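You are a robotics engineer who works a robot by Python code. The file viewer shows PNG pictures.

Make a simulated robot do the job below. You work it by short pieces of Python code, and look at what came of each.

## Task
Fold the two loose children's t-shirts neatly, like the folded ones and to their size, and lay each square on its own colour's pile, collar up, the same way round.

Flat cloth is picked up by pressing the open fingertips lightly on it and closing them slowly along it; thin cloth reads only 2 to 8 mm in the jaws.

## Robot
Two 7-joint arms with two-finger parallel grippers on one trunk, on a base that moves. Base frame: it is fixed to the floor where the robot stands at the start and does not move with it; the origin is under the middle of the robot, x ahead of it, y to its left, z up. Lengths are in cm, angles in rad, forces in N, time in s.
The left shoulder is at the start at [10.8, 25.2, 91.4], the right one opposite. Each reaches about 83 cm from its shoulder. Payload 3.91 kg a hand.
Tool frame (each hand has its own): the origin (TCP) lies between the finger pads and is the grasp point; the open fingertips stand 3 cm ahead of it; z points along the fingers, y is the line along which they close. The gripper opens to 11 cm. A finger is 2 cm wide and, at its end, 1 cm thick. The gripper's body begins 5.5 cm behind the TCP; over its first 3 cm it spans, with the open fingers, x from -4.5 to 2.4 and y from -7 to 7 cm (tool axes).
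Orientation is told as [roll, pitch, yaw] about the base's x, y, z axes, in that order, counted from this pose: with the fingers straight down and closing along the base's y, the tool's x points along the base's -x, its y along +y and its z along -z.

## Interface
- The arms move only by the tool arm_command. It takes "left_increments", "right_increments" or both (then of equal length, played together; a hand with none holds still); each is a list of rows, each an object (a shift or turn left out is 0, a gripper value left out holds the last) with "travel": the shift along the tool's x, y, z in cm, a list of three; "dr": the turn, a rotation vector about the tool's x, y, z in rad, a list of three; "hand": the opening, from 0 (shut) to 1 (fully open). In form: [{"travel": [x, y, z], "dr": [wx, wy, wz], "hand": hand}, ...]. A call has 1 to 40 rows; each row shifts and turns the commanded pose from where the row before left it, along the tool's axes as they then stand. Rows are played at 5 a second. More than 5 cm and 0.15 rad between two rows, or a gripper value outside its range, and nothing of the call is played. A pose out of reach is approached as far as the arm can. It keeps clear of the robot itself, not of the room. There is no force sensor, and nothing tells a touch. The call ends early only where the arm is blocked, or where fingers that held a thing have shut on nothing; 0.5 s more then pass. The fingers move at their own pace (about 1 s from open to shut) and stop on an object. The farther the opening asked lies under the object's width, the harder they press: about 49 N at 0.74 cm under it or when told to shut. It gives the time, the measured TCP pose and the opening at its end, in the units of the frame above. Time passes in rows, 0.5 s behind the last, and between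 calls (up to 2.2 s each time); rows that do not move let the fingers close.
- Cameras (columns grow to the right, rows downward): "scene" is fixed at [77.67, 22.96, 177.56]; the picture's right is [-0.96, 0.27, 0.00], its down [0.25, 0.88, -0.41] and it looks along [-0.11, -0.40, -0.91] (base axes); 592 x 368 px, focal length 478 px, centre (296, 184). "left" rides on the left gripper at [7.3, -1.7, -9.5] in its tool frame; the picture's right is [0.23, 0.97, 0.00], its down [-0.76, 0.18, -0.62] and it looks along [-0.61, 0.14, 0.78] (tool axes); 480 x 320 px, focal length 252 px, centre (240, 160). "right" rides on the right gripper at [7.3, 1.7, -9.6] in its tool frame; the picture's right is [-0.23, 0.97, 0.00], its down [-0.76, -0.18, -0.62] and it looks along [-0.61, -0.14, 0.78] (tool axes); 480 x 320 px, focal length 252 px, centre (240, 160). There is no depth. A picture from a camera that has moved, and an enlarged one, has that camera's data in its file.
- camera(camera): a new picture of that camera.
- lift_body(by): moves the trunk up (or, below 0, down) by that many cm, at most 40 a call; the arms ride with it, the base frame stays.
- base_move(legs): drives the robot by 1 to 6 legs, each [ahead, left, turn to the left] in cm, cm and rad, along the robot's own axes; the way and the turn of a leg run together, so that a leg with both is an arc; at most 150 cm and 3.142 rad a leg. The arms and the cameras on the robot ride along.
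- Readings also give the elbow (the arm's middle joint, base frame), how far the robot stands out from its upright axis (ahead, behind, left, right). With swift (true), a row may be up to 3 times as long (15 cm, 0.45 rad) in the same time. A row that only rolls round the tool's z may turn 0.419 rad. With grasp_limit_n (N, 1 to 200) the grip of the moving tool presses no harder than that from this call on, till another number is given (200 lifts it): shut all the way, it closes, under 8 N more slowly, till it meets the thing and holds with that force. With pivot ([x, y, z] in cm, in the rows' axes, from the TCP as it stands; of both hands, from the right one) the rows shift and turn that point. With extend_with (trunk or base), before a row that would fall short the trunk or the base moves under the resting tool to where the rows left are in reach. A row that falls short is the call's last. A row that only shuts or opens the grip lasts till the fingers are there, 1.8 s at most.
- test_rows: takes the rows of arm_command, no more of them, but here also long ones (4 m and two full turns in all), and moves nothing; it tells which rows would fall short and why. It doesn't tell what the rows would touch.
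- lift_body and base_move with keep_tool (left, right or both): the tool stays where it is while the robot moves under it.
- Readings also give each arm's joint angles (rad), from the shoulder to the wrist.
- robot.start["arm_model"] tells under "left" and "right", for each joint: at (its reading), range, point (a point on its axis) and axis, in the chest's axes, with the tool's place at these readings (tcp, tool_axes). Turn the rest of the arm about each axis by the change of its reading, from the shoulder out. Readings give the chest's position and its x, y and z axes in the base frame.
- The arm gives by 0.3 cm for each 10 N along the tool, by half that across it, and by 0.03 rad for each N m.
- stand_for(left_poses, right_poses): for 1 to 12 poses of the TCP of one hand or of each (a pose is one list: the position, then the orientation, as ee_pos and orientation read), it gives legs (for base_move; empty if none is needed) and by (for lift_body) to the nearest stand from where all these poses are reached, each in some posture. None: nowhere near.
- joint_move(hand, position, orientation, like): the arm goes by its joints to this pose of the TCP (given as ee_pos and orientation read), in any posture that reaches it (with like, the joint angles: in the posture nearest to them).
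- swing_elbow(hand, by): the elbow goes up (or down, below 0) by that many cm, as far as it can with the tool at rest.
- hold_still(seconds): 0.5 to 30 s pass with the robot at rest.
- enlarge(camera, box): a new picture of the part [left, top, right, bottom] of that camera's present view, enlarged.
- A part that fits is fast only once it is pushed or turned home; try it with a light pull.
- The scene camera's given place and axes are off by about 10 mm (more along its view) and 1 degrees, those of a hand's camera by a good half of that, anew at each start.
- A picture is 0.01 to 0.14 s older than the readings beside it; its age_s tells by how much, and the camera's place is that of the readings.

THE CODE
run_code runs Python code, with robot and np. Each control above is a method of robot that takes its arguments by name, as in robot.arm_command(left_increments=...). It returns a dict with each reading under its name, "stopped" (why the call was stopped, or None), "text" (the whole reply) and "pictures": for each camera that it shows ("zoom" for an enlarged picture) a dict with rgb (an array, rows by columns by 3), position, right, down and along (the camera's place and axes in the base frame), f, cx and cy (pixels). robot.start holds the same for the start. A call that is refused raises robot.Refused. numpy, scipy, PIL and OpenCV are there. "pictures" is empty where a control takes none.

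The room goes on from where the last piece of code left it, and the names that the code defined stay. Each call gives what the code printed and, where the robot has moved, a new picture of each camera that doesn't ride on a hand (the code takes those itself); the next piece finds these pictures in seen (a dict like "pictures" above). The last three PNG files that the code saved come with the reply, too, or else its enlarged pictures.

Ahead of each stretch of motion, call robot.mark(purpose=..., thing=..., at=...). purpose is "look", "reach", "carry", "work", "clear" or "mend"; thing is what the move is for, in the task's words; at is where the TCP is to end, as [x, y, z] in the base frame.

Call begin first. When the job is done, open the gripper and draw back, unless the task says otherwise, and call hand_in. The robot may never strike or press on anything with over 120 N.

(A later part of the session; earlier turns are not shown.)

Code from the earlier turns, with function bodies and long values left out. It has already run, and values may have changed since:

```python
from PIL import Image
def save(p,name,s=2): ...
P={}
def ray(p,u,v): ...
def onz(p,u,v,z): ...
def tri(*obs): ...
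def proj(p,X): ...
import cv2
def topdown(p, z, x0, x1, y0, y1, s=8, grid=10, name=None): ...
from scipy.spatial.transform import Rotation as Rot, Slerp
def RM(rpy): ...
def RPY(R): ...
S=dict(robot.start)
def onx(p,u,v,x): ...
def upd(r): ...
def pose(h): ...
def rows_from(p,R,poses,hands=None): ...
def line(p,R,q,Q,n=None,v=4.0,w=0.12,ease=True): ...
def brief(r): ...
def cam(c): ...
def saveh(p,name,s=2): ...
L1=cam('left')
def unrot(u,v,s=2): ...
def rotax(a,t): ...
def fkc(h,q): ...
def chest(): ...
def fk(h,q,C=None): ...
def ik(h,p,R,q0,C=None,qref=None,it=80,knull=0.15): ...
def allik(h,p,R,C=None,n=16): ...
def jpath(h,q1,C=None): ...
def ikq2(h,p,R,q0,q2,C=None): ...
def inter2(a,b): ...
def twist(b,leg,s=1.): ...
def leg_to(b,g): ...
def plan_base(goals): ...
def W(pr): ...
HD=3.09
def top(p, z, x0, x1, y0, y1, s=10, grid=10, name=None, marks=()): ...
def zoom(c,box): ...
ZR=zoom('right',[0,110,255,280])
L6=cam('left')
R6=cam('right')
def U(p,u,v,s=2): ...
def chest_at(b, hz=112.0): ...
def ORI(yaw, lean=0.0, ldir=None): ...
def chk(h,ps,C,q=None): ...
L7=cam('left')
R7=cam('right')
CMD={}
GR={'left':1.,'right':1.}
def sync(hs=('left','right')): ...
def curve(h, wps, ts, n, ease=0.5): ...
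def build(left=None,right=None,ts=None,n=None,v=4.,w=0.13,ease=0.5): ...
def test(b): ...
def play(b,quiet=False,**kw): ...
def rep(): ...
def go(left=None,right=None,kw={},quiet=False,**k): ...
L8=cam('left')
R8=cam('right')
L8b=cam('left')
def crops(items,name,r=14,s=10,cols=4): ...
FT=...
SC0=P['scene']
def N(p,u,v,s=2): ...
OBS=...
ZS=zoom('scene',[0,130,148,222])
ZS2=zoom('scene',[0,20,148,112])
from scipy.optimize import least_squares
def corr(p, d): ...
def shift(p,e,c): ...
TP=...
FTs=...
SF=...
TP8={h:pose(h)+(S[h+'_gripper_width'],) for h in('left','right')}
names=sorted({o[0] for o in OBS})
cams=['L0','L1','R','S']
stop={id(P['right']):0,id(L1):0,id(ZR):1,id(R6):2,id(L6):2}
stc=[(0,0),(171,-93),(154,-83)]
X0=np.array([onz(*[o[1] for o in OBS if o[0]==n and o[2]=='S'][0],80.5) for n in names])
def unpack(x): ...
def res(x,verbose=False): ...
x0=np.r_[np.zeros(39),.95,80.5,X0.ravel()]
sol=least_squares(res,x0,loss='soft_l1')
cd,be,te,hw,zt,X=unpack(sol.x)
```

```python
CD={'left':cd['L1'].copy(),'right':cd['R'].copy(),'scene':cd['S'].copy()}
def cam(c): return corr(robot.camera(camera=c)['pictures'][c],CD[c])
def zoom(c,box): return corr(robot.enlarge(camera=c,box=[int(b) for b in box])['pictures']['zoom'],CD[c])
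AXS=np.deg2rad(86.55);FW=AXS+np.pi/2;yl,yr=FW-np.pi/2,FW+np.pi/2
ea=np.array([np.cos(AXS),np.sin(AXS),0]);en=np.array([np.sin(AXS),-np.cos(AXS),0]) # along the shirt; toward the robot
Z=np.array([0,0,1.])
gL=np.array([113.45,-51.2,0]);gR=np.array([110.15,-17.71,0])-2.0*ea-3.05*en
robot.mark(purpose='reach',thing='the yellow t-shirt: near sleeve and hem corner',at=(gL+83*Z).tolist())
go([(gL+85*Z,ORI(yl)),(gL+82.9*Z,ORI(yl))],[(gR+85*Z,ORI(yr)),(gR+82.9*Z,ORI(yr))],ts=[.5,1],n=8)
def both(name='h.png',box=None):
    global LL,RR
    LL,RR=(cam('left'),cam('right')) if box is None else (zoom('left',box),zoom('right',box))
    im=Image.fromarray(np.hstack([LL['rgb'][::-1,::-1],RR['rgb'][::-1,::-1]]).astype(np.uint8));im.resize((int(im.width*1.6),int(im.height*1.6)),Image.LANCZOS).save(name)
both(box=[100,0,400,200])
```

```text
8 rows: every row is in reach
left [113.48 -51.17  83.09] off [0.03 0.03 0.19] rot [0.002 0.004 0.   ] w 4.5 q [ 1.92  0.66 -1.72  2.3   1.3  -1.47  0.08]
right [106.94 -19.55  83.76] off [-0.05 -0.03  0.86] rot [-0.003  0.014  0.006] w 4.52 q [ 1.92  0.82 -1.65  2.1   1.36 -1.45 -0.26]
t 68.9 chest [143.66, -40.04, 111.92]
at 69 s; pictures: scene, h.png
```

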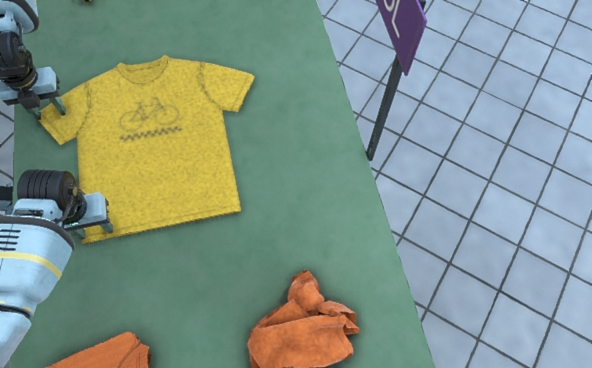

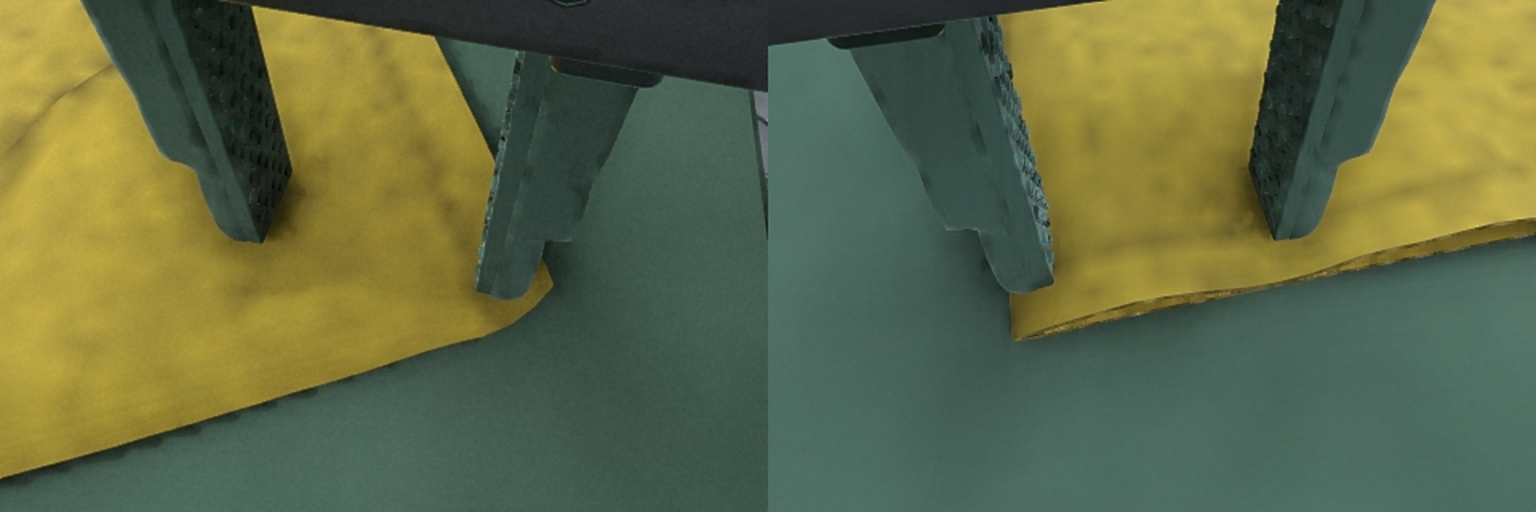

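```python
robot.mark(purpose='work',thing='the yellow t-shirt: pinch sleeve and hem corner',at=(gL+83*Z).tolist())
go(None,[(gR+83.45*Z,ORI(yr))],n=1)
```

```text
1 rows: every row is in reach
left [113.46 -51.17  83.09] off [0.01 0.03 0.19] rot [0.002 0.004 0.   ] w 4.5 q [ 1.92  0.66 -1.72  2.3   1.3  -1.47  0.08]
right [106.93 -19.55  83.8 ] off [-0.06 -0.03  0.35] rot [-0.001  0.009  0.006] w 4.52 q [ 1.92  0.82 -1.65  2.1   1.37 -1.46 -0.26]
t 69.9 chest [143.58, -40.03, 111.88]
at 70 s; pictures: scene
```

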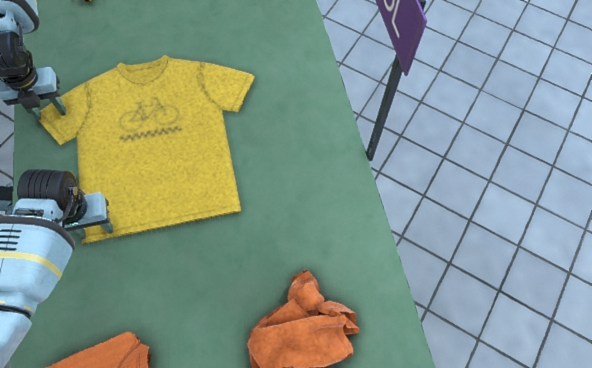

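```python
def pinch(hs=('left','right'),step=0.055,dz={}):
    n=max(int(np.ceil((GR[h]-0.14)/step)) for h in hs);kw={}
    for h in hs:
        g=list(np.linspace(GR[h],0.14,n+1)[1:])+[0.]
        p,R=CMD[h];ps=[(p+Z*dz.get(h,0)*(i+1)/len(g),R) for i in range(len(g))]
        kw[h]=(rows_from(p,R,ps,g),ps,g)
    return play(kw)
pinch()
both(box=[100,0,400,200])
```

```text
left [113.39 -51.14  83.12] off [-0.06  0.06  0.22] rot [0.007 0.003 0.002] w 0.3 q [ 1.91  0.66 -1.72  2.3   1.3  -1.47  0.08]
right [106.89 -19.54  83.81] off [-0.1  -0.02  0.36] rot [-0.004  0.009  0.003] w 0.63 q [ 1.92  0.82 -1.64  2.1   1.37 -1.46 -0.26]
t 77.5 chest [143.56, -40.03, 111.89]
at 78 s; pictures: scene, h.png
```

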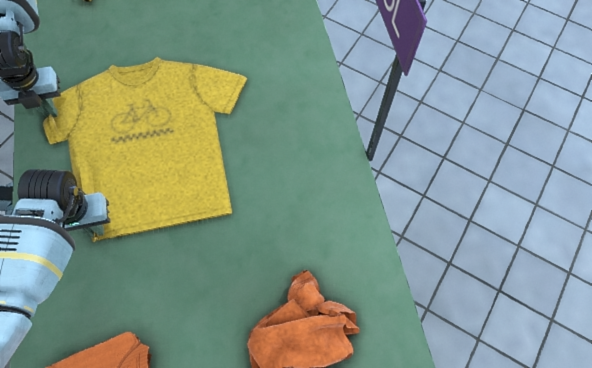

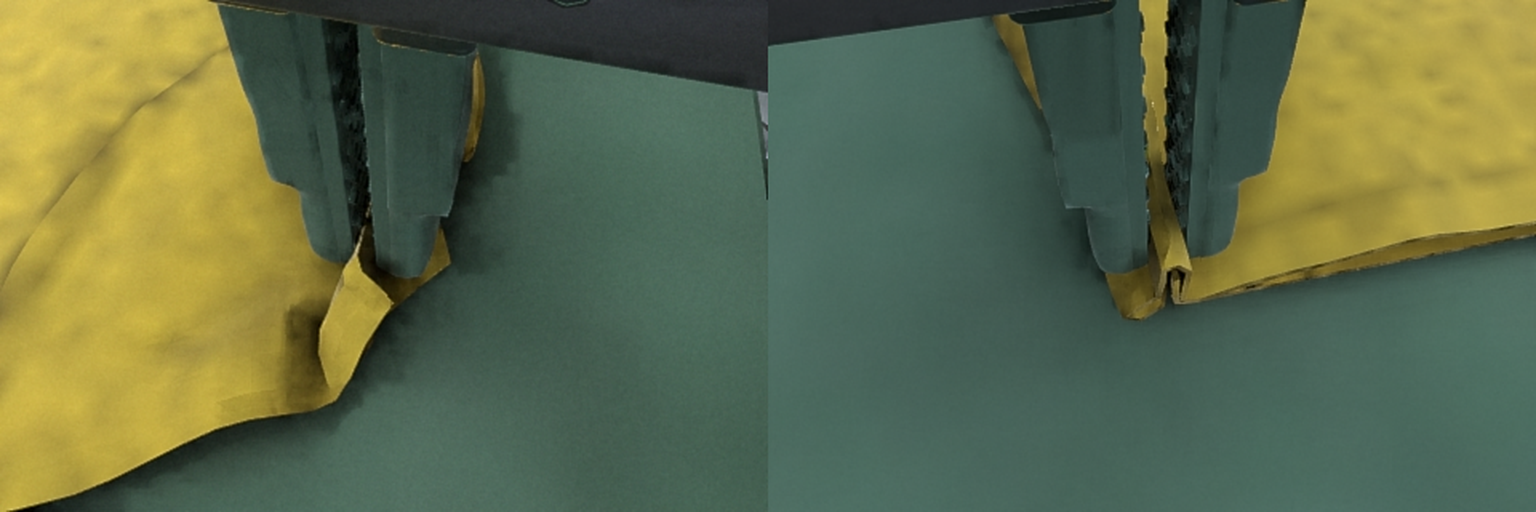

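```python
def tcp(tip,R): return np.array(tip,float)-3*R[:,2]
def two(base_tip,ang,lean):
    # base_tip: right fingertip; the left one is 31.2 along the axis and 8.4 across, swung up by ang
    tl=np.array(base_tip)-31.1*ea+8.4*(np.cos(ang)*en+np.sin(ang)*Z)
    Rl,Rr=ORI(yl,lean,FW),ORI(yr,lean,FW)
    return (tcp(tl,Rl),Rl),(tcp(base_tip,Rr),Rr)
t0=gR+80.5*Z
wp=[two(t0+7*Z+0*en,.45,0.0),two(t0+20*Z+2*en,1.2,.2),two(t0+39.5*Z+5*en,1.57,.55)]
b=build([w[0] for w in wp],[w[1] for w in wp],v=3.5)
if test(b):
    robot.mark(purpose='work',thing='the yellow t-shirt: turn it face down',at=wp[-1][0][0].tolist())
    play(b); both()
```

```text
18 rows: left hand would fall short: row 14, 15, 16, 17, 18 (row 14: the arm would meet the robot's body; short by 0.5 cm and 0.0 rad; the last pose is in reach with the trunk moved by 10.0 cm; with extend_with the robot looks for a place from which the rows are in reach)
right hand would fall short: row 18 (row 18: the arm would meet the robot's body; short by 0.5 cm and 0.0 rad; the last pose is in reach with the trunk moved by 5.0 cm; with extend_with the robot looks for a place from which the rows are in reach)
at 78 s; pictures: scene
```

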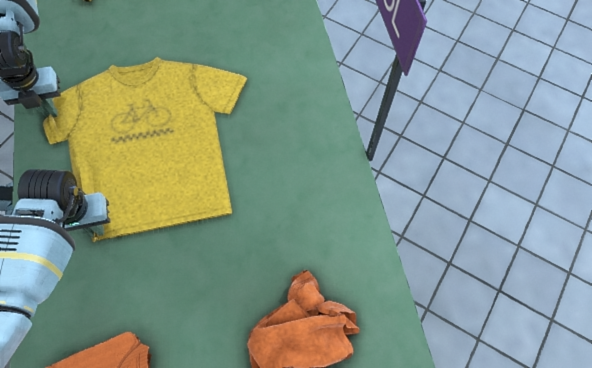

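```python
for dx,ln in[(3,.4),(1,.45),(-1,.5),(-3,.5)]:
    wp=[two(t0+7*Z+0*en,.45,0.0),two(t0+20*Z+min(dx,1)*en,1.2,.15),two(t0+39.5*Z+dx*en,1.57,ln)]
    b=build([w[0] for w in wp],[w[1] for w in wp],v=3.5);print(dx,ln)
    if test(b):break
```

```text
3 0.4
18 rows: left hand would fall short: row 16, 17, 18 (row 16: the arm would meet the robot's body; short by 0.7 cm and 0.017 rad; the last pose is in reach with the trunk moved by 5.0 cm; with extend_with the robot looks for a place from which the rows are in reach)
1 0.45
18 rows: left hand would fall short: row 17, 18 (row 17: the arm would meet the robot's body; short by 0.9 cm and 0.017 rad; the last pose is in reach with the trunk moved by 5.0 cm; with extend_with the robot looks for a place from which the rows are in reach)
-1 0.5
18 rows: every row is in reach
at 78 s; pictures: scene
```

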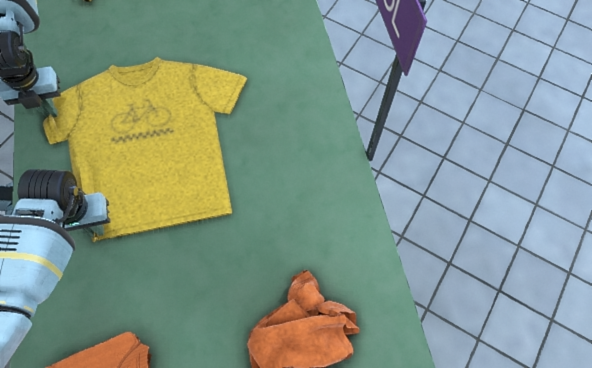

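```python
robot.mark(purpose='work',thing='the yellow t-shirt: turn it face down',at=wp[-1][0][0].tolist())
play(b); both()
def sc(name='s.png',box=None,s=2):
    global SS
    SS=cam('scene') if box is None else zoom('scene',box);save(SS,name,s)
sc(box=[0,0,296,184])
```

```text
left [105.54 -50.57 131.02] off [-0.02  0.02 -0.01] rot [ 0.002 -0.001 -0.001] w 0.3 q [ 2.8   0.5  -1.27  1.68  1.83 -1.94 -0.32]
right [107.42 -19.56 122.68] off [-0.   -0.01  0.05] rot [0.    0.001 0.001] w 0.32 q [ 2.63  0.75 -1.23  2.02  1.77 -1.89 -0.25]
t 81.7 chest [143.48, -40.02, 111.79]
at 83 s; pictures: scene, h.png, s.png
```

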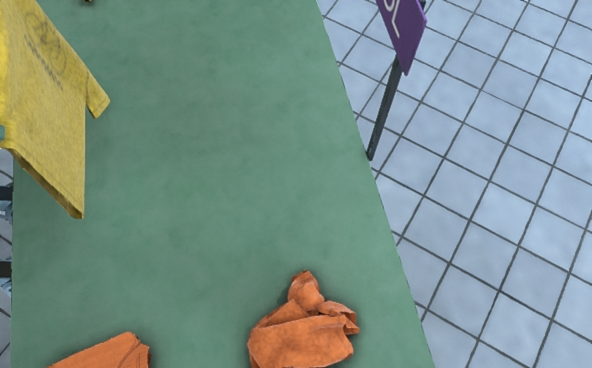

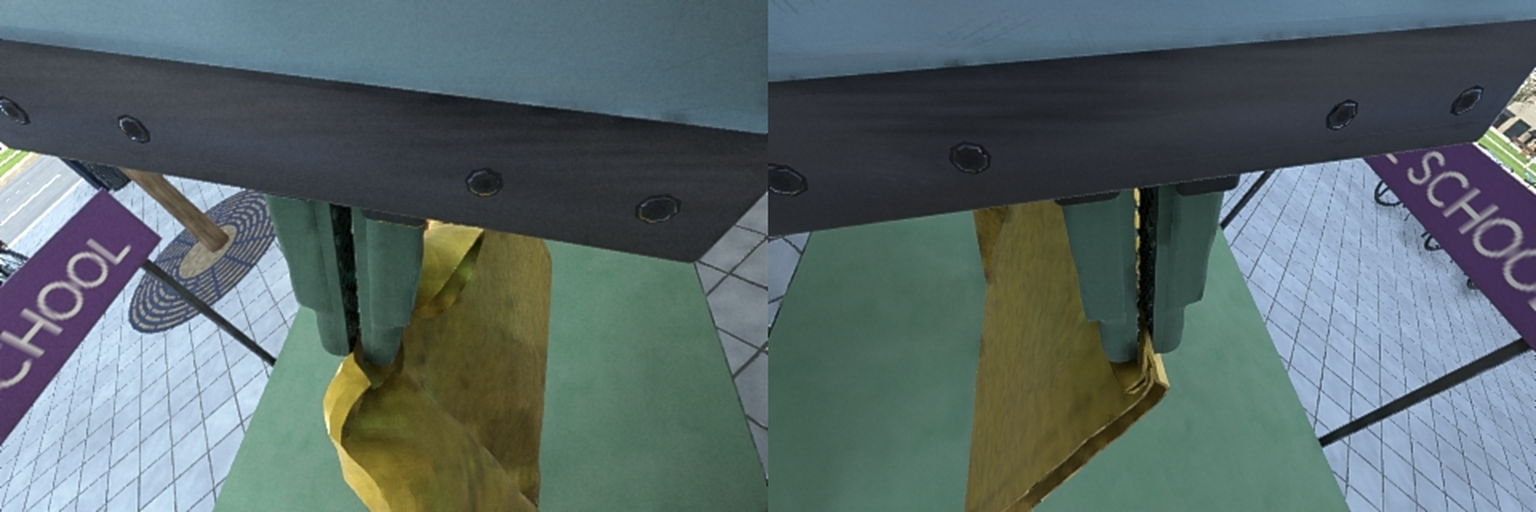

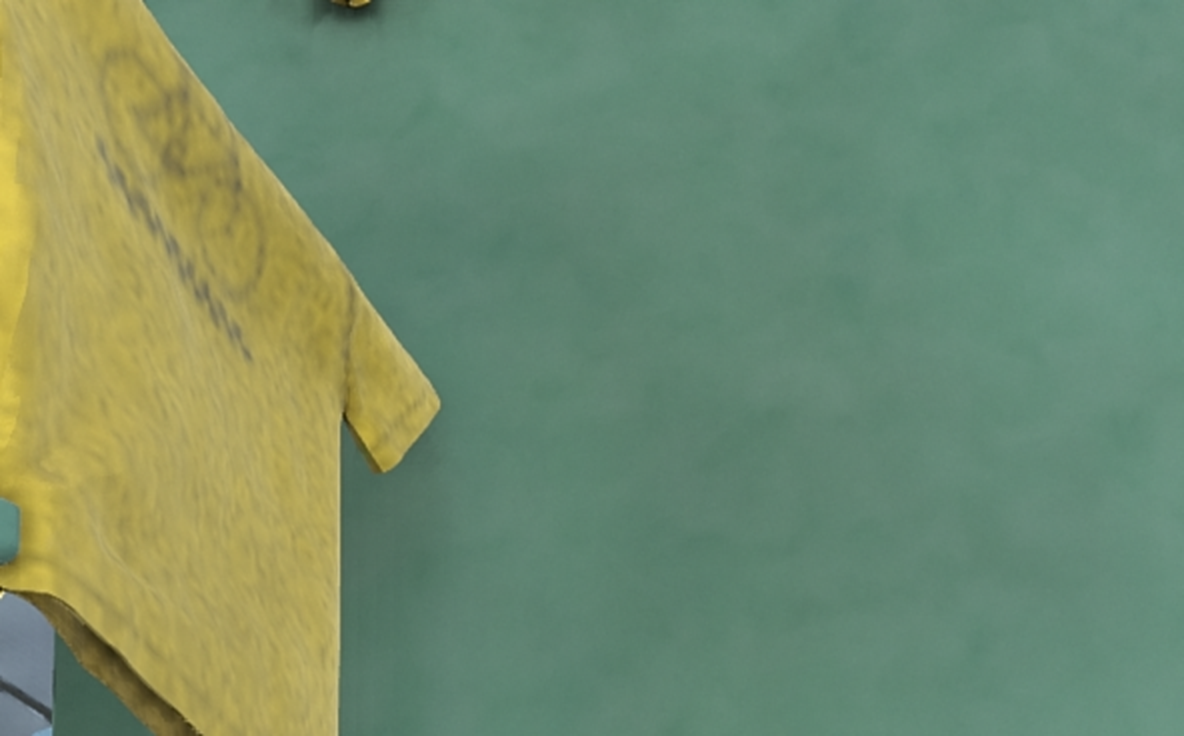

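```python
print(onx(*N(SS,440,404),104.5),onz(*N(SS,440,404),82),onx(*N(SS,384,472),105))
print(onx(*N(SS0:=cam('scene'),82*2,218*2),107))
both(box=[160,20,320,127])
```

```text
[104.5        -66.16689054  60.83316327] [ 99.61296744 -50.00504539  82.        ] [105.         -50.88406971  75.61045683]
[107.        -19.8137941  88.1030877]
at 83 s; pictures: h.png
```

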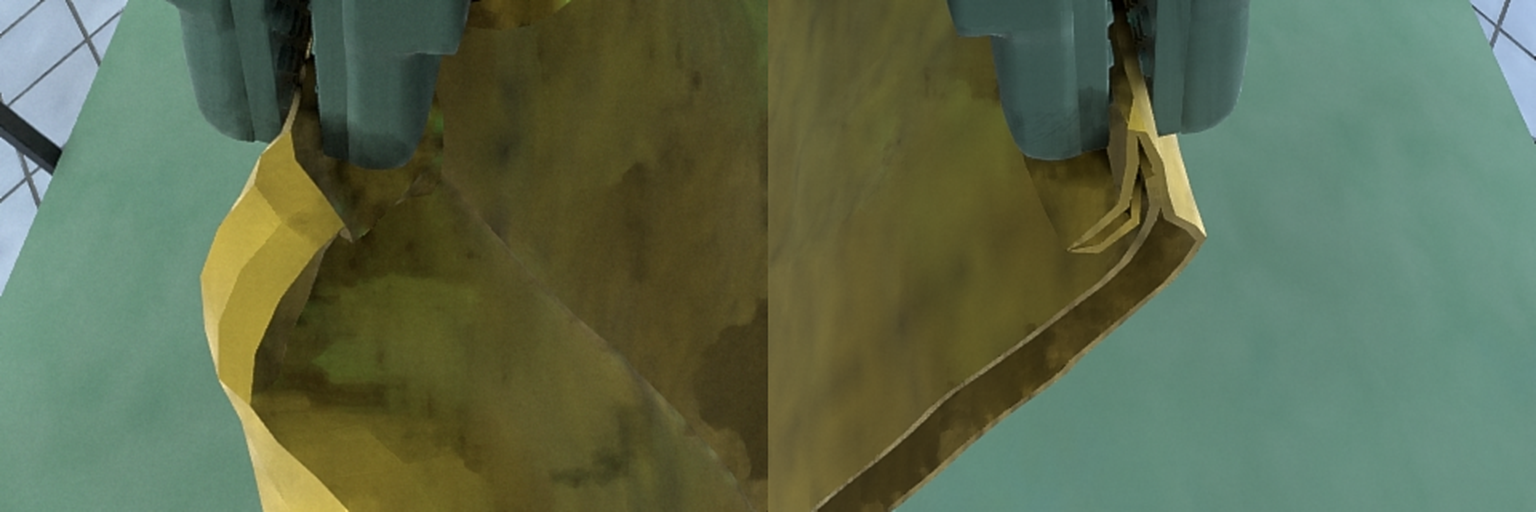

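```python
def ony(p,u,v,y):
    o,d=ray(p,u,v); return (o+d*(y-o[1])/d[1]).round(1)
print('armpit',ony(*N(SS,345,415),-43.3),'lower corner',ony(*N(SS,384,472),-42),'tip',ony(*N(SS,440,404),-51),'shoulder',ony(*N(SS,350,275),-57.5))
ZR9=zoom('right',[290,130,410,210]);saveh(ZR9,'a.png')
LL=cam('left');saveh(LL,'b.png')
for X_ in([99.8,-51,81],[102.5,-42,86],[107,-19.8,88]): print((np.array([480,320])-proj(ZR9,X_))*2,(np.array([480,320])-proj(LL,X_))*2)
```

```text
armpit [102.2 -43.3  91.6] lower corner [101.7 -42.   87.9] tip [ 99.9 -51.   80.7] shoulder [102.6 -57.5  85.6]
[590.38995087 518.97553562] [675.68110035 700.50341914]
[544.42529227 683.35685162] [686.95932153 575.36846777]
[ 328.38079465 1762.68604934] [707.6586939  361.39969703]
at 83 s; pictures: a.png, b.png
```

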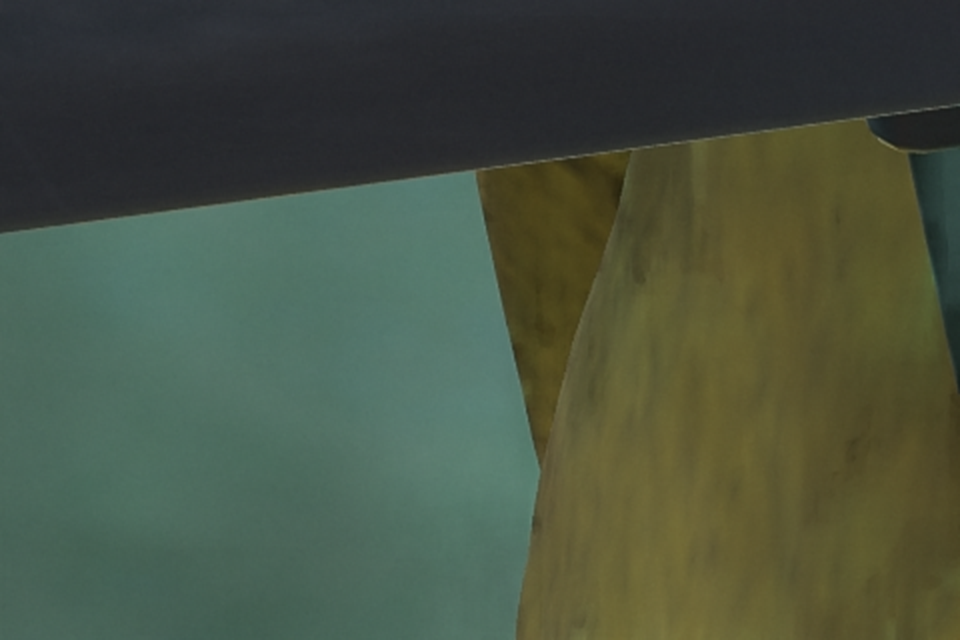

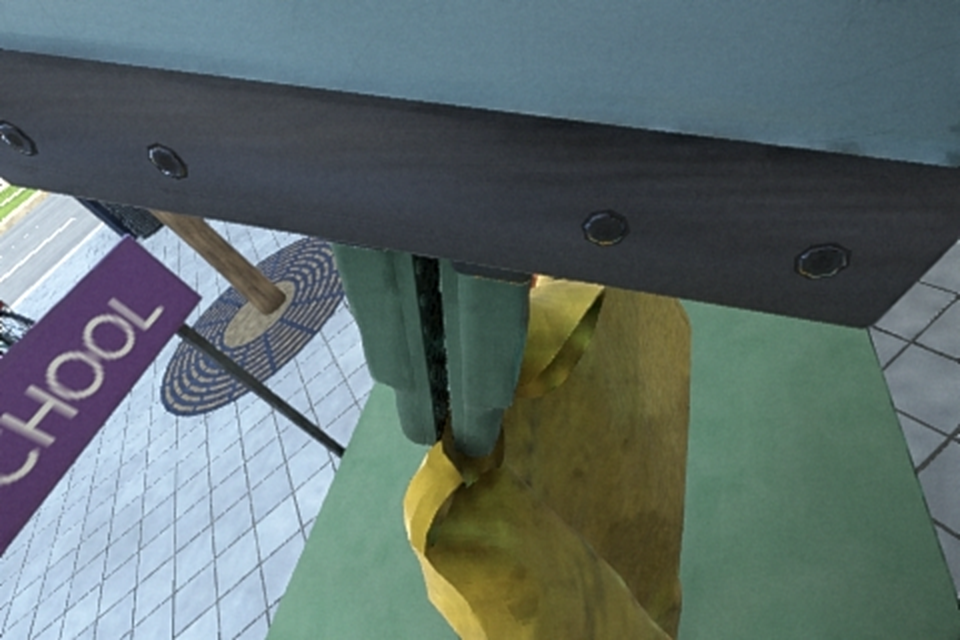

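```python
wp=[two(t0+42*Z-1.5*en,1.57,.6)]
robot.mark(purpose='work',thing='the yellow t-shirt: turn it face down',at=[120,-51,133])
r=go([w[0] for w in wp],[w[1] for w in wp],n=3)
if r:
    r=upd(robot.base_move(legs=[[-15,0,0]]));sync();brief(r)
    both(); sc(box=[0,0,296,184])
```

```text
3 rows: left hand would fall short: row 2, 3 (row 2: the arm would meet the robot's body; short by 1.0 cm and 0.035 rad; the last pose is in reach with the trunk moved by -5.0 cm; with extend_with the robot looks for a place from which the rows are in reach)
at 83 s; pictures: scene
```

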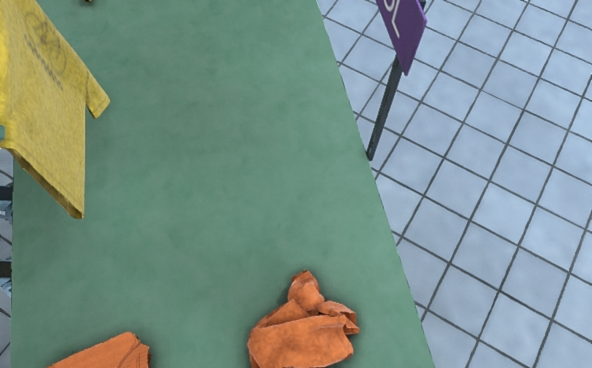

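```python
wp=[two(t0+42*Z-4.5*en,1.57,.55)]
robot.mark(purpose='work',thing='the yellow t-shirt: turn it face down',at=[120,-51,133])
r=go([w[0] for w in wp],[w[1] for w in wp],n=3)
if r:
    r=upd(robot.base_move(legs=[[-18,0,0]]));sync();brief(r)
    both(); sc(box=[0,0,296,184])
```

```text
3 rows: every row is in reach
left [102.13 -50.39 133.44] off [-0.06  0.   -0.02] rot [-0.004  0.    -0.001] w 0.3 q [ 2.81  0.45 -1.28  1.54  1.73 -1.93 -0.44]
right [103.97 -19.3  125.08] off [-0.09  0.05  0.02] rot [ 0.002 -0.     0.002] w 0.32 q [ 2.63  0.71 -1.24  1.89  1.68 -1.89 -0.36]
t 83.8 chest [143.48, -40.01, 111.8]
t 86.1 stopped None
  left [119.89, -51.36, 133.43] [0.55, 0.003, 1.515] w 0.3 q [2.808, 0.449, -1.283, 1.539, 1.733, -1.932, -0.442] elb [135.32, -76.81, 132.3]
  right [121.63, -20.26, 125.06] [-0.55, 0.002, -1.625] w 0.32 q [2.634, 0.712, -1.239, 1.895, 1.681, -1.894, -0.361] elb [138.91, 5.0, 125.9]
  base [166.33, -41.12, 3.104] chest [161.19, -40.81, 111.81] [-0.8725, 0.0358, -0.4873] trunk [-37.3, 14.2] out [49.0, 30.0, 45.0, 52.0]
at 88 s; pictures: scene, h.png, s.png
```

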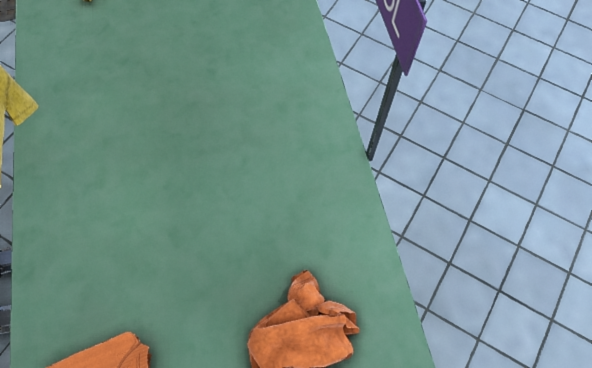

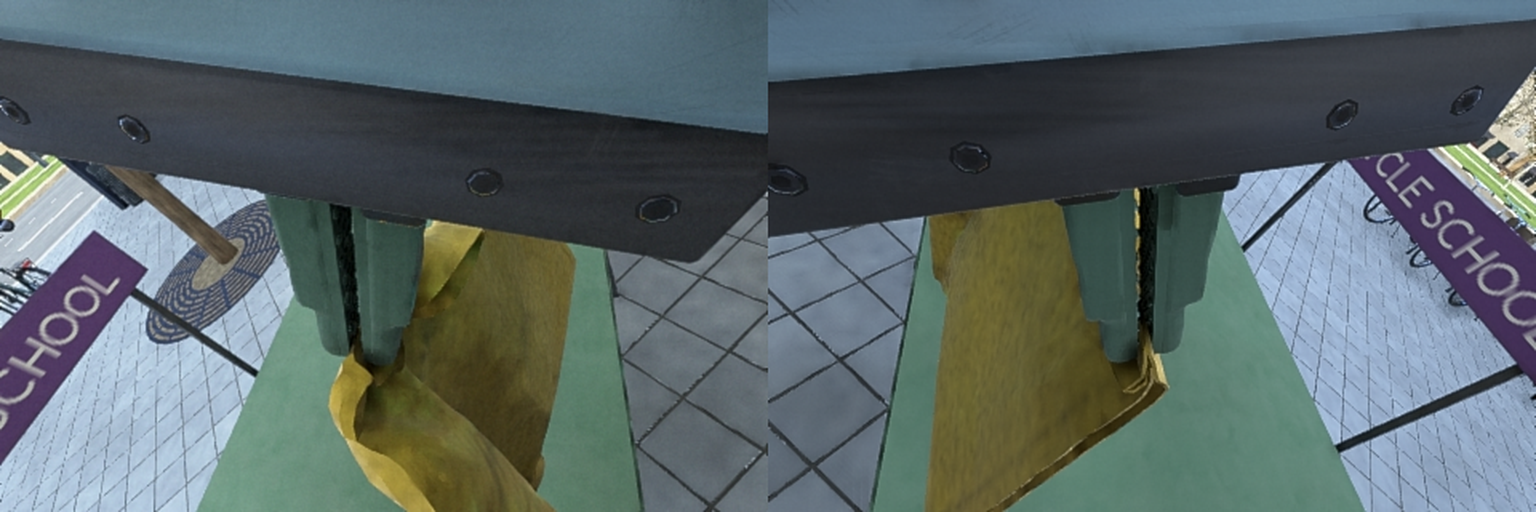

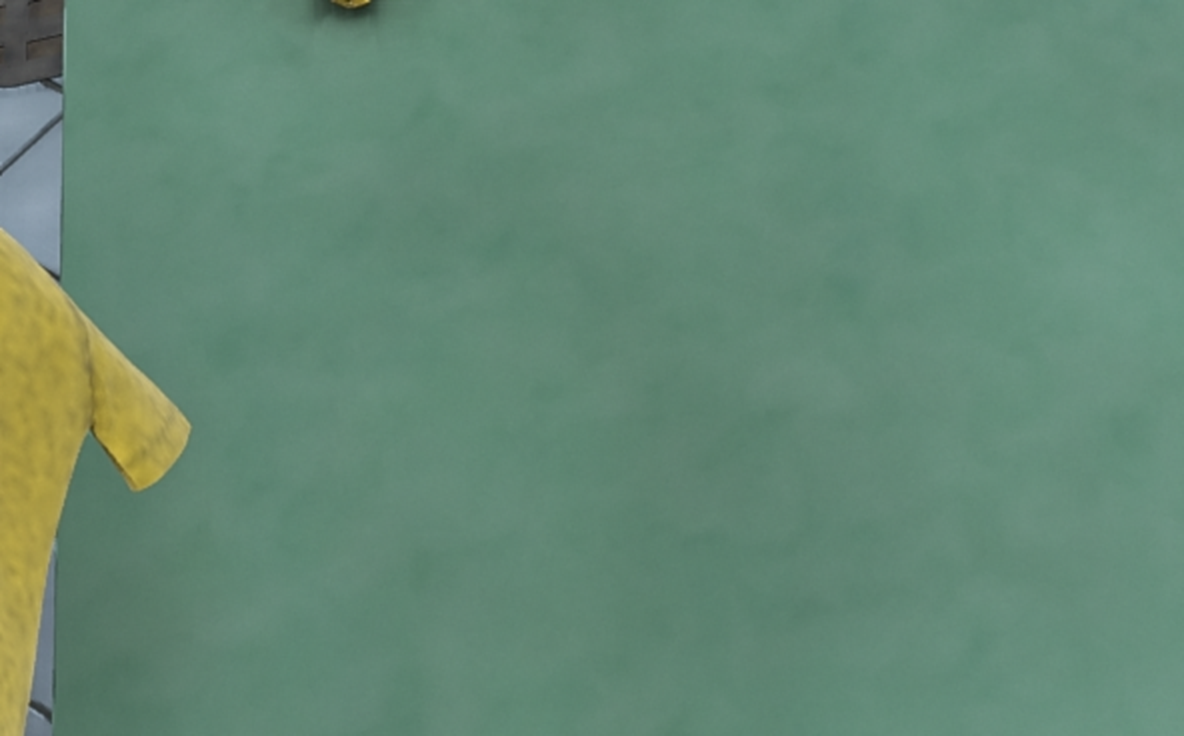

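```python
print('tip',ony(*N(SS,190,428),-52),'low',ony(*N(SS,137,491),-43),'pit',ony(*N(SS,92,430),-44.3))
sc(box=[0,0,296,184])
def sync_keep():
    sync()
tR=CMD['right'][0]+3*CMD['right'][1][:,2];print(tR)
t1=np.array([tR[0],tR[1],0])
wp=[two(t1-3*en+118.5*Z,1.57,.55),two(t1-11*en+113*Z,1.45,.55),two(t1-24*en+101.5*Z,1.3,.6),two(t1-36*en+89.5*Z,1.2,.7)]
b=build([w[0] for w in wp],[w[1] for w in wp],v=4.5,ease=.2);test(b);print(wp[-1][0][0],wp[-1][1][0])
```

```text
tip [113.4 -52.   82.3] low [113.6 -43.   89.7] pit [113.9 -44.3  93.6]
[120.06451839 -20.16993928 122.50243155]
12 rows: every row is in reach
[ 87.22568115 -49.34665799  99.62365488] [ 86.05891193 -18.11985221  91.79452656]
at 90 s; pictures: scene, s.png
```

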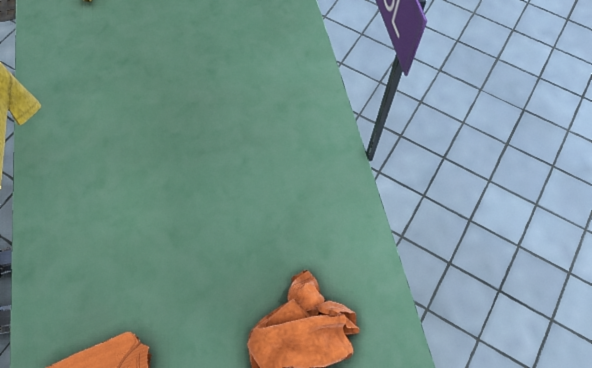

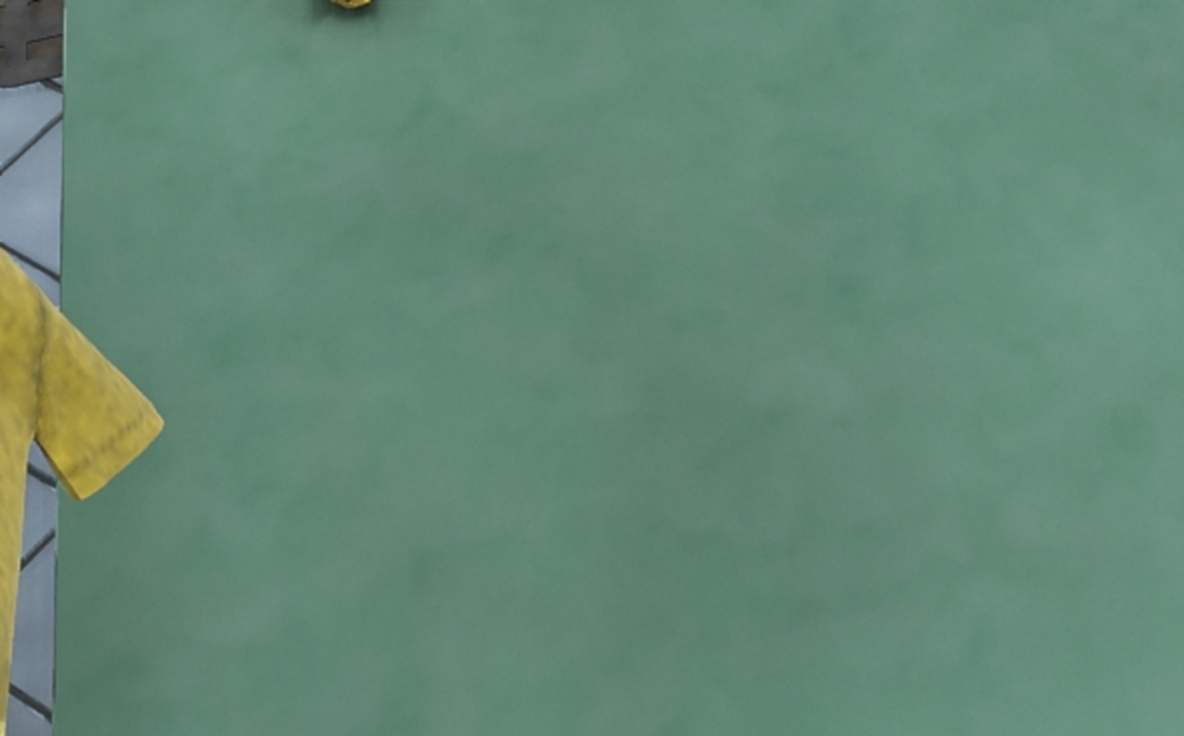

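```python
upd(robot.hold_still(seconds=4))
ims=[]
for i in range(3):
    p=zoom('scene',[0,50,120,150]);ims.append(p['rgb'])
Image.fromarray(np.hstack(ims).astype(np.uint8)).save('s.png');print(p['rgb'].shape,p['f'],p['cx'],p['cy'])
```

```text
(368, 592, 3) 1760.5 1089.3 493.1
at 94 s; pictures: scene, s.png
```

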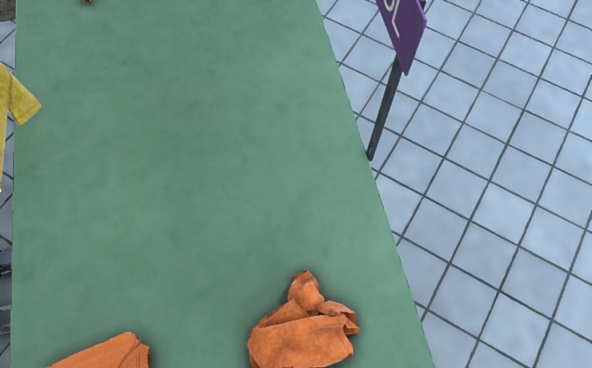

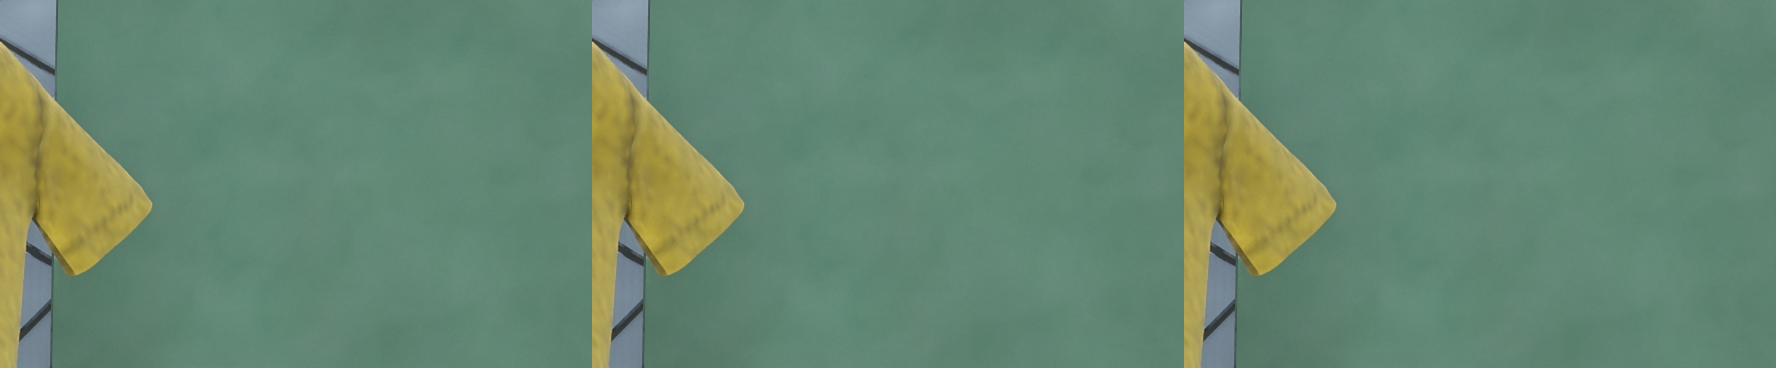

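```python
print('tip',ony(p,152,205,-52),'low',ony(p,73,275,-43),'pit',ony(p,35,219,-44.3))
robot.mark(purpose='work',thing='the yellow t-shirt: lay it face down',at=wp[-1][0][0].tolist())
play(b);both();sc(box=[0,0,400,249])
```

```text
tip [114.4 -52.   83.3] low [116.3 -43.   90.1] pit [116.3 -44.3  93.9]
left [ 87.25 -49.26  99.67] off [0.02 0.09 0.05] rot [ 0.002 -0.004  0.002] w 0.3 q [ 2.13  0.16 -1.57  0.8   1.16 -1.06 -0.84]
right [ 86.03 -18.15  91.82] off [-0.03 -0.03  0.03] rot [-0.    -0.004  0.001] w 0.32 q [ 1.98  0.22 -1.49  0.65  1.11 -0.92 -1.  ]
t 97.9 chest [161.27, -40.82, 111.83]
at 98 s; pictures: scene, h.png, s.png
```

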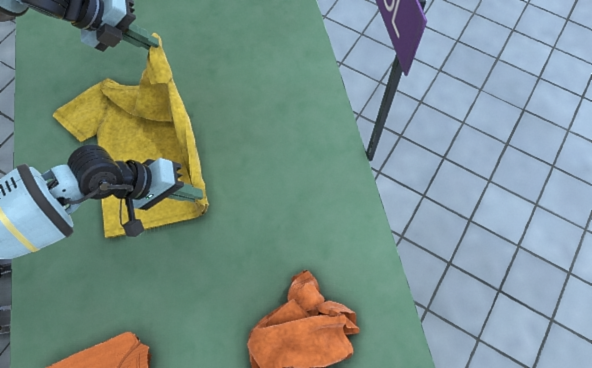

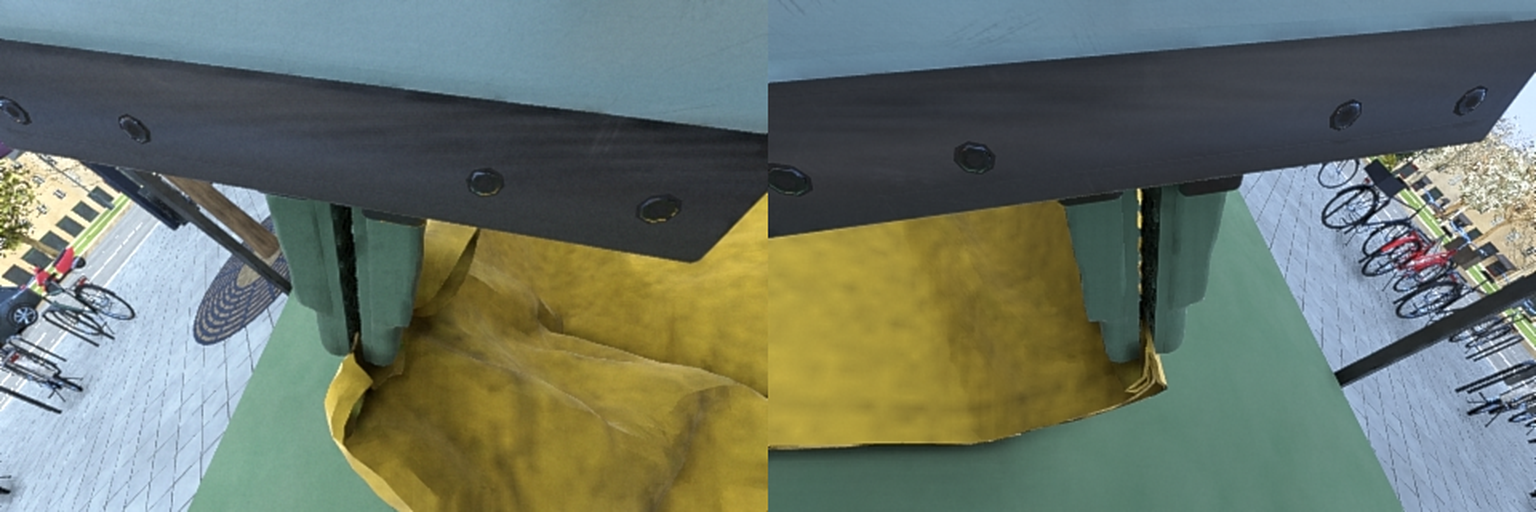

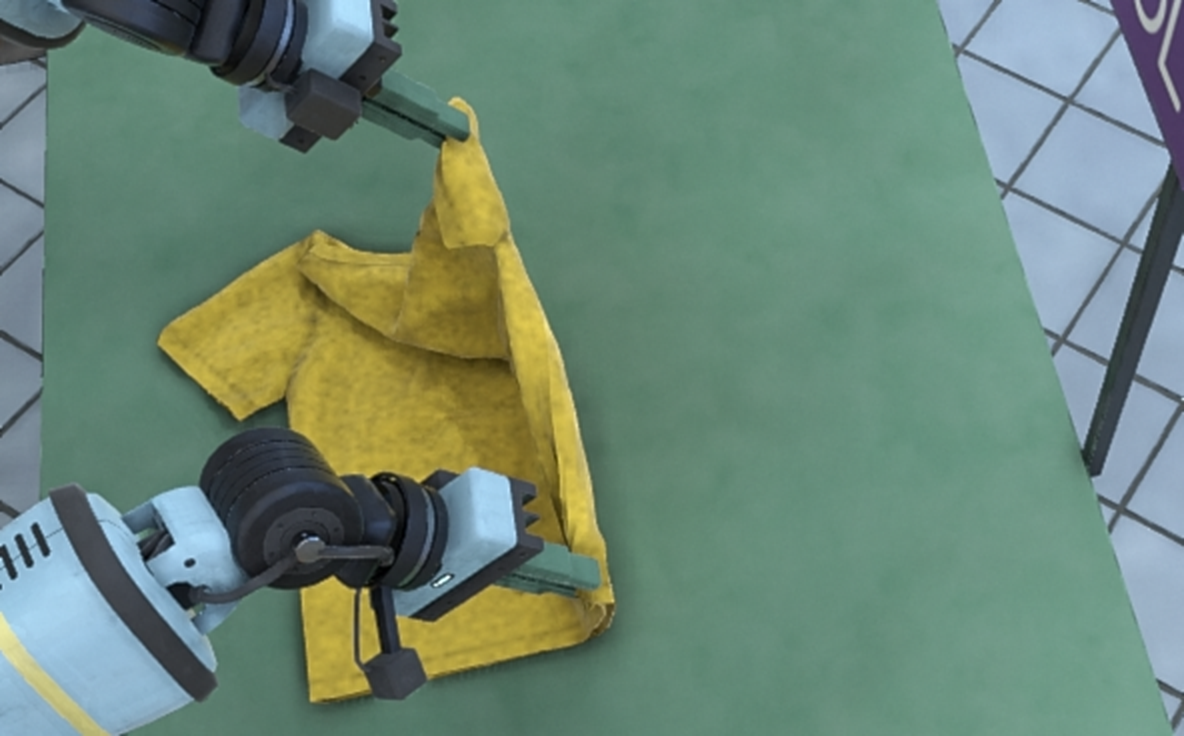

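```python
sc('s.png',box=[45,25,225,137])
SSf=zoom('scene',[0,0,400,249]);top(SSf,80.3,70,125,-70,-10,16,5,name='t1.png')
LL=cam('left');saveh(LL,'a.png')
```

```text
at 98 s; pictures: s.png, t1.png, a.png
```

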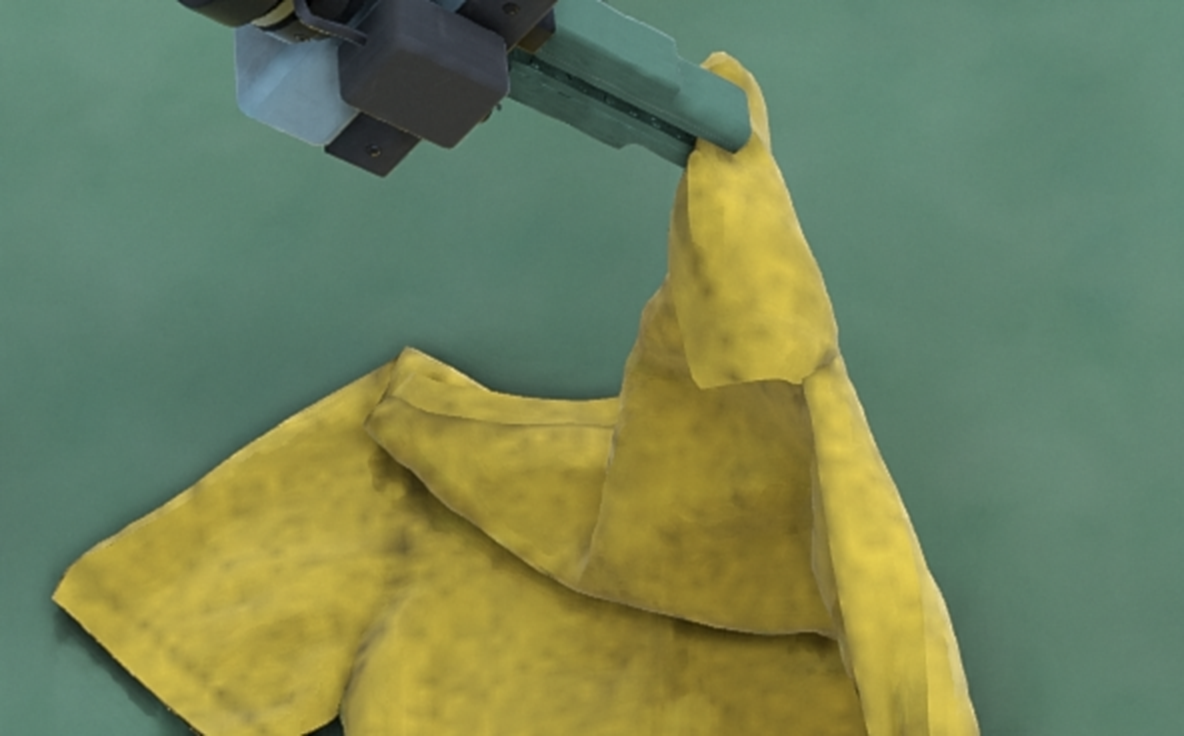

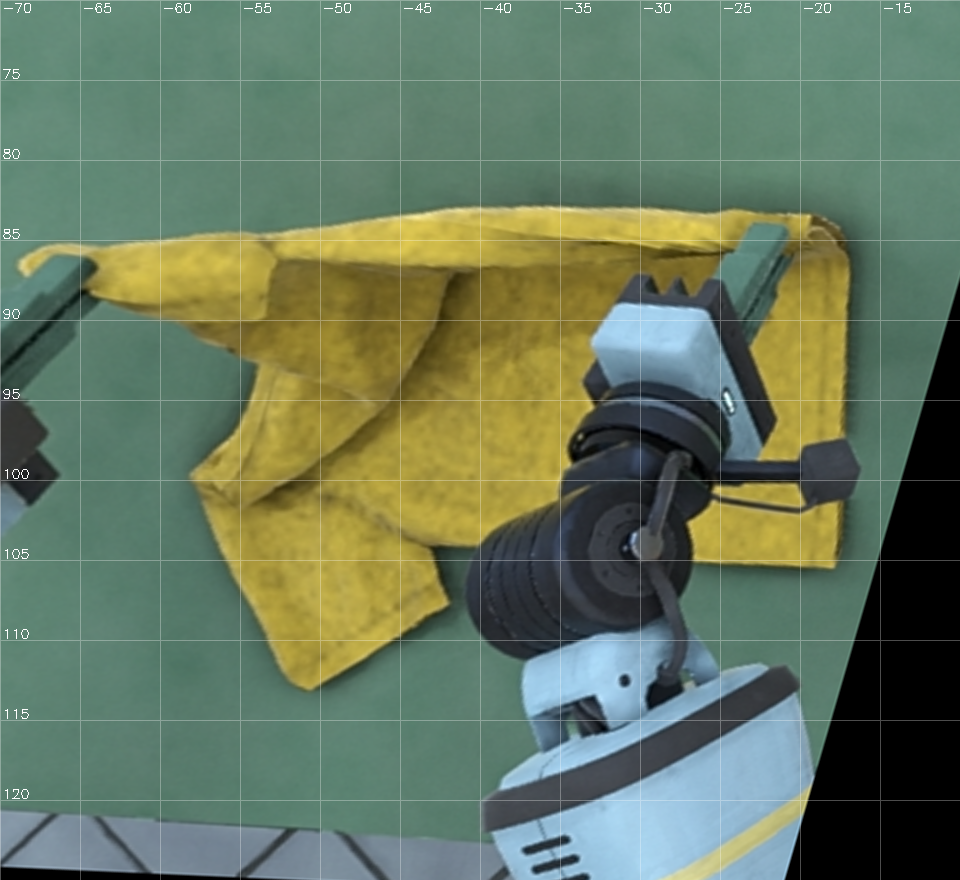

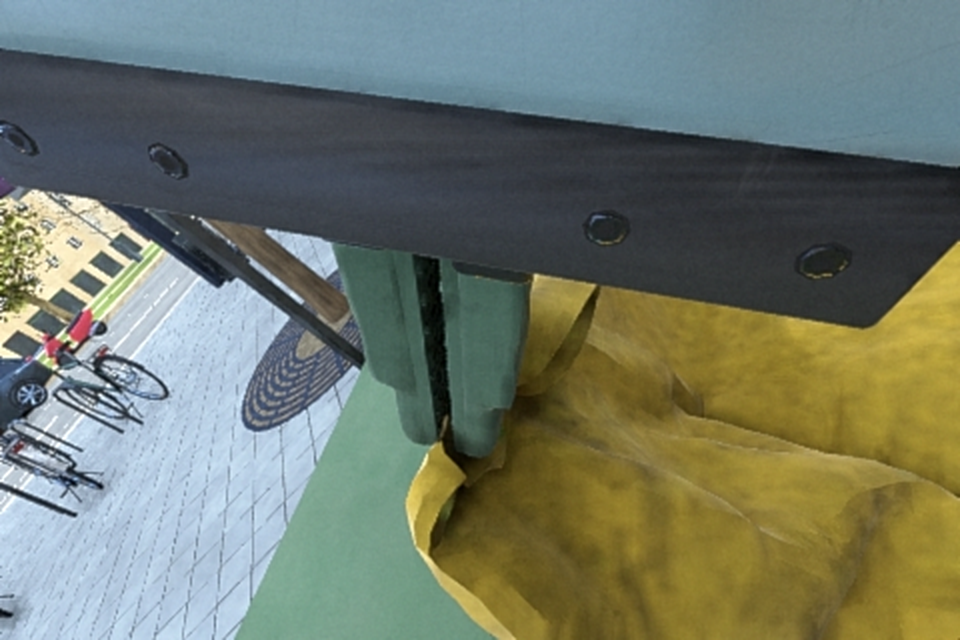

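```python
robot.mark(purpose='work',thing='the yellow t-shirt: lay it face down',at=[68,-50,84])
legs=[leg_to(np.array(S['robot x, y, heading']),[136,-40,HD])];print(legs)
r=upd(robot.base_move(legs=legs,keep_tool='both'));sync();brief(r)
Rl,Rr=ORI(yl,.35,FW),ORI(yr,.15,FW)
Rl1,Rr1=ORI(yl,.55,FW),ORI(yr,.45,FW)
b=build([(tcp([74,-51,89],Rl1),Rl1),(tcp([66.6,-50.6,81.3],Rl),Rl)],[(tcp([80,-18.2,85.5],Rr1),Rr1),(tcp([77.2,-18.2,81.6],Rr),Rr)],v=3.)
test(b)
```

```text
[[30.37000468290299, 0.23405383453364634, -0.014000000000000234]]
t 104.6 stopped None
  left [87.72, -49.7, 99.68] [0.702, 0.0, 1.513] w 0.3 q [2.246, 0.656, -1.628, 2.292, 1.0, -1.56, 0.07] elb [99.7, -81.3, 115.38]
  right [86.33, -18.56, 91.8] [-0.698, 0.002, -1.623] w 0.32 q [1.97, 0.86, -1.607, 2.255, 0.745, -1.428, -0.099] elb [108.1, 10.0, 108.2]
  base [136.67, -39.82, 3.098] chest [131.33, -39.6, 111.88] [-0.8729, 0.0424, -0.486] trunk [-37.3, 14.1] out [54.0, 30.0, 50.0, 55.0]
11 rows: every row is in reach
at 105 s; pictures: scene
```

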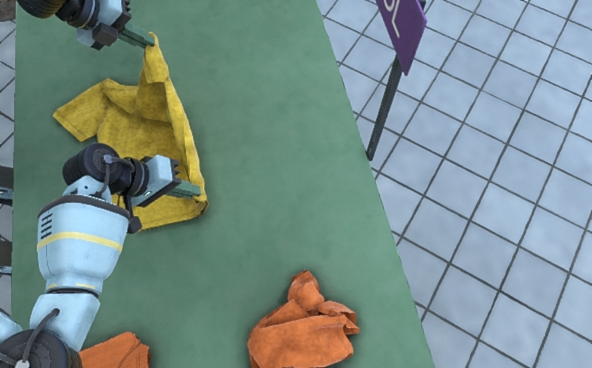

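```python
play(b);both();sc(box=[20,20,320,206])
SSf=zoom('scene',[0,0,400,249]);top(SSf,80.3,55,120,-70,-10,14,5,name='t1.png');
```

```text
left [ 67.7  -50.61  84.12] off [0.07 0.05 0.  ] rot [ 0.003 -0.003 -0.003] w 0.3 q [ 1.97  0.36 -1.66  1.18  1.26 -1.18 -0.69]
right [ 77.66 -18.38  84.65] off [ 0.01 -0.15  0.08] rot [-0.002  0.009 -0.001] w 0.32 q [ 1.92  0.59 -1.56  1.5   1.32 -1.39 -0.62]
t 107.5 chest [131.34, -39.6, 111.91]
at 108 s; pictures: scene, h.png, s.png, t1.png
```

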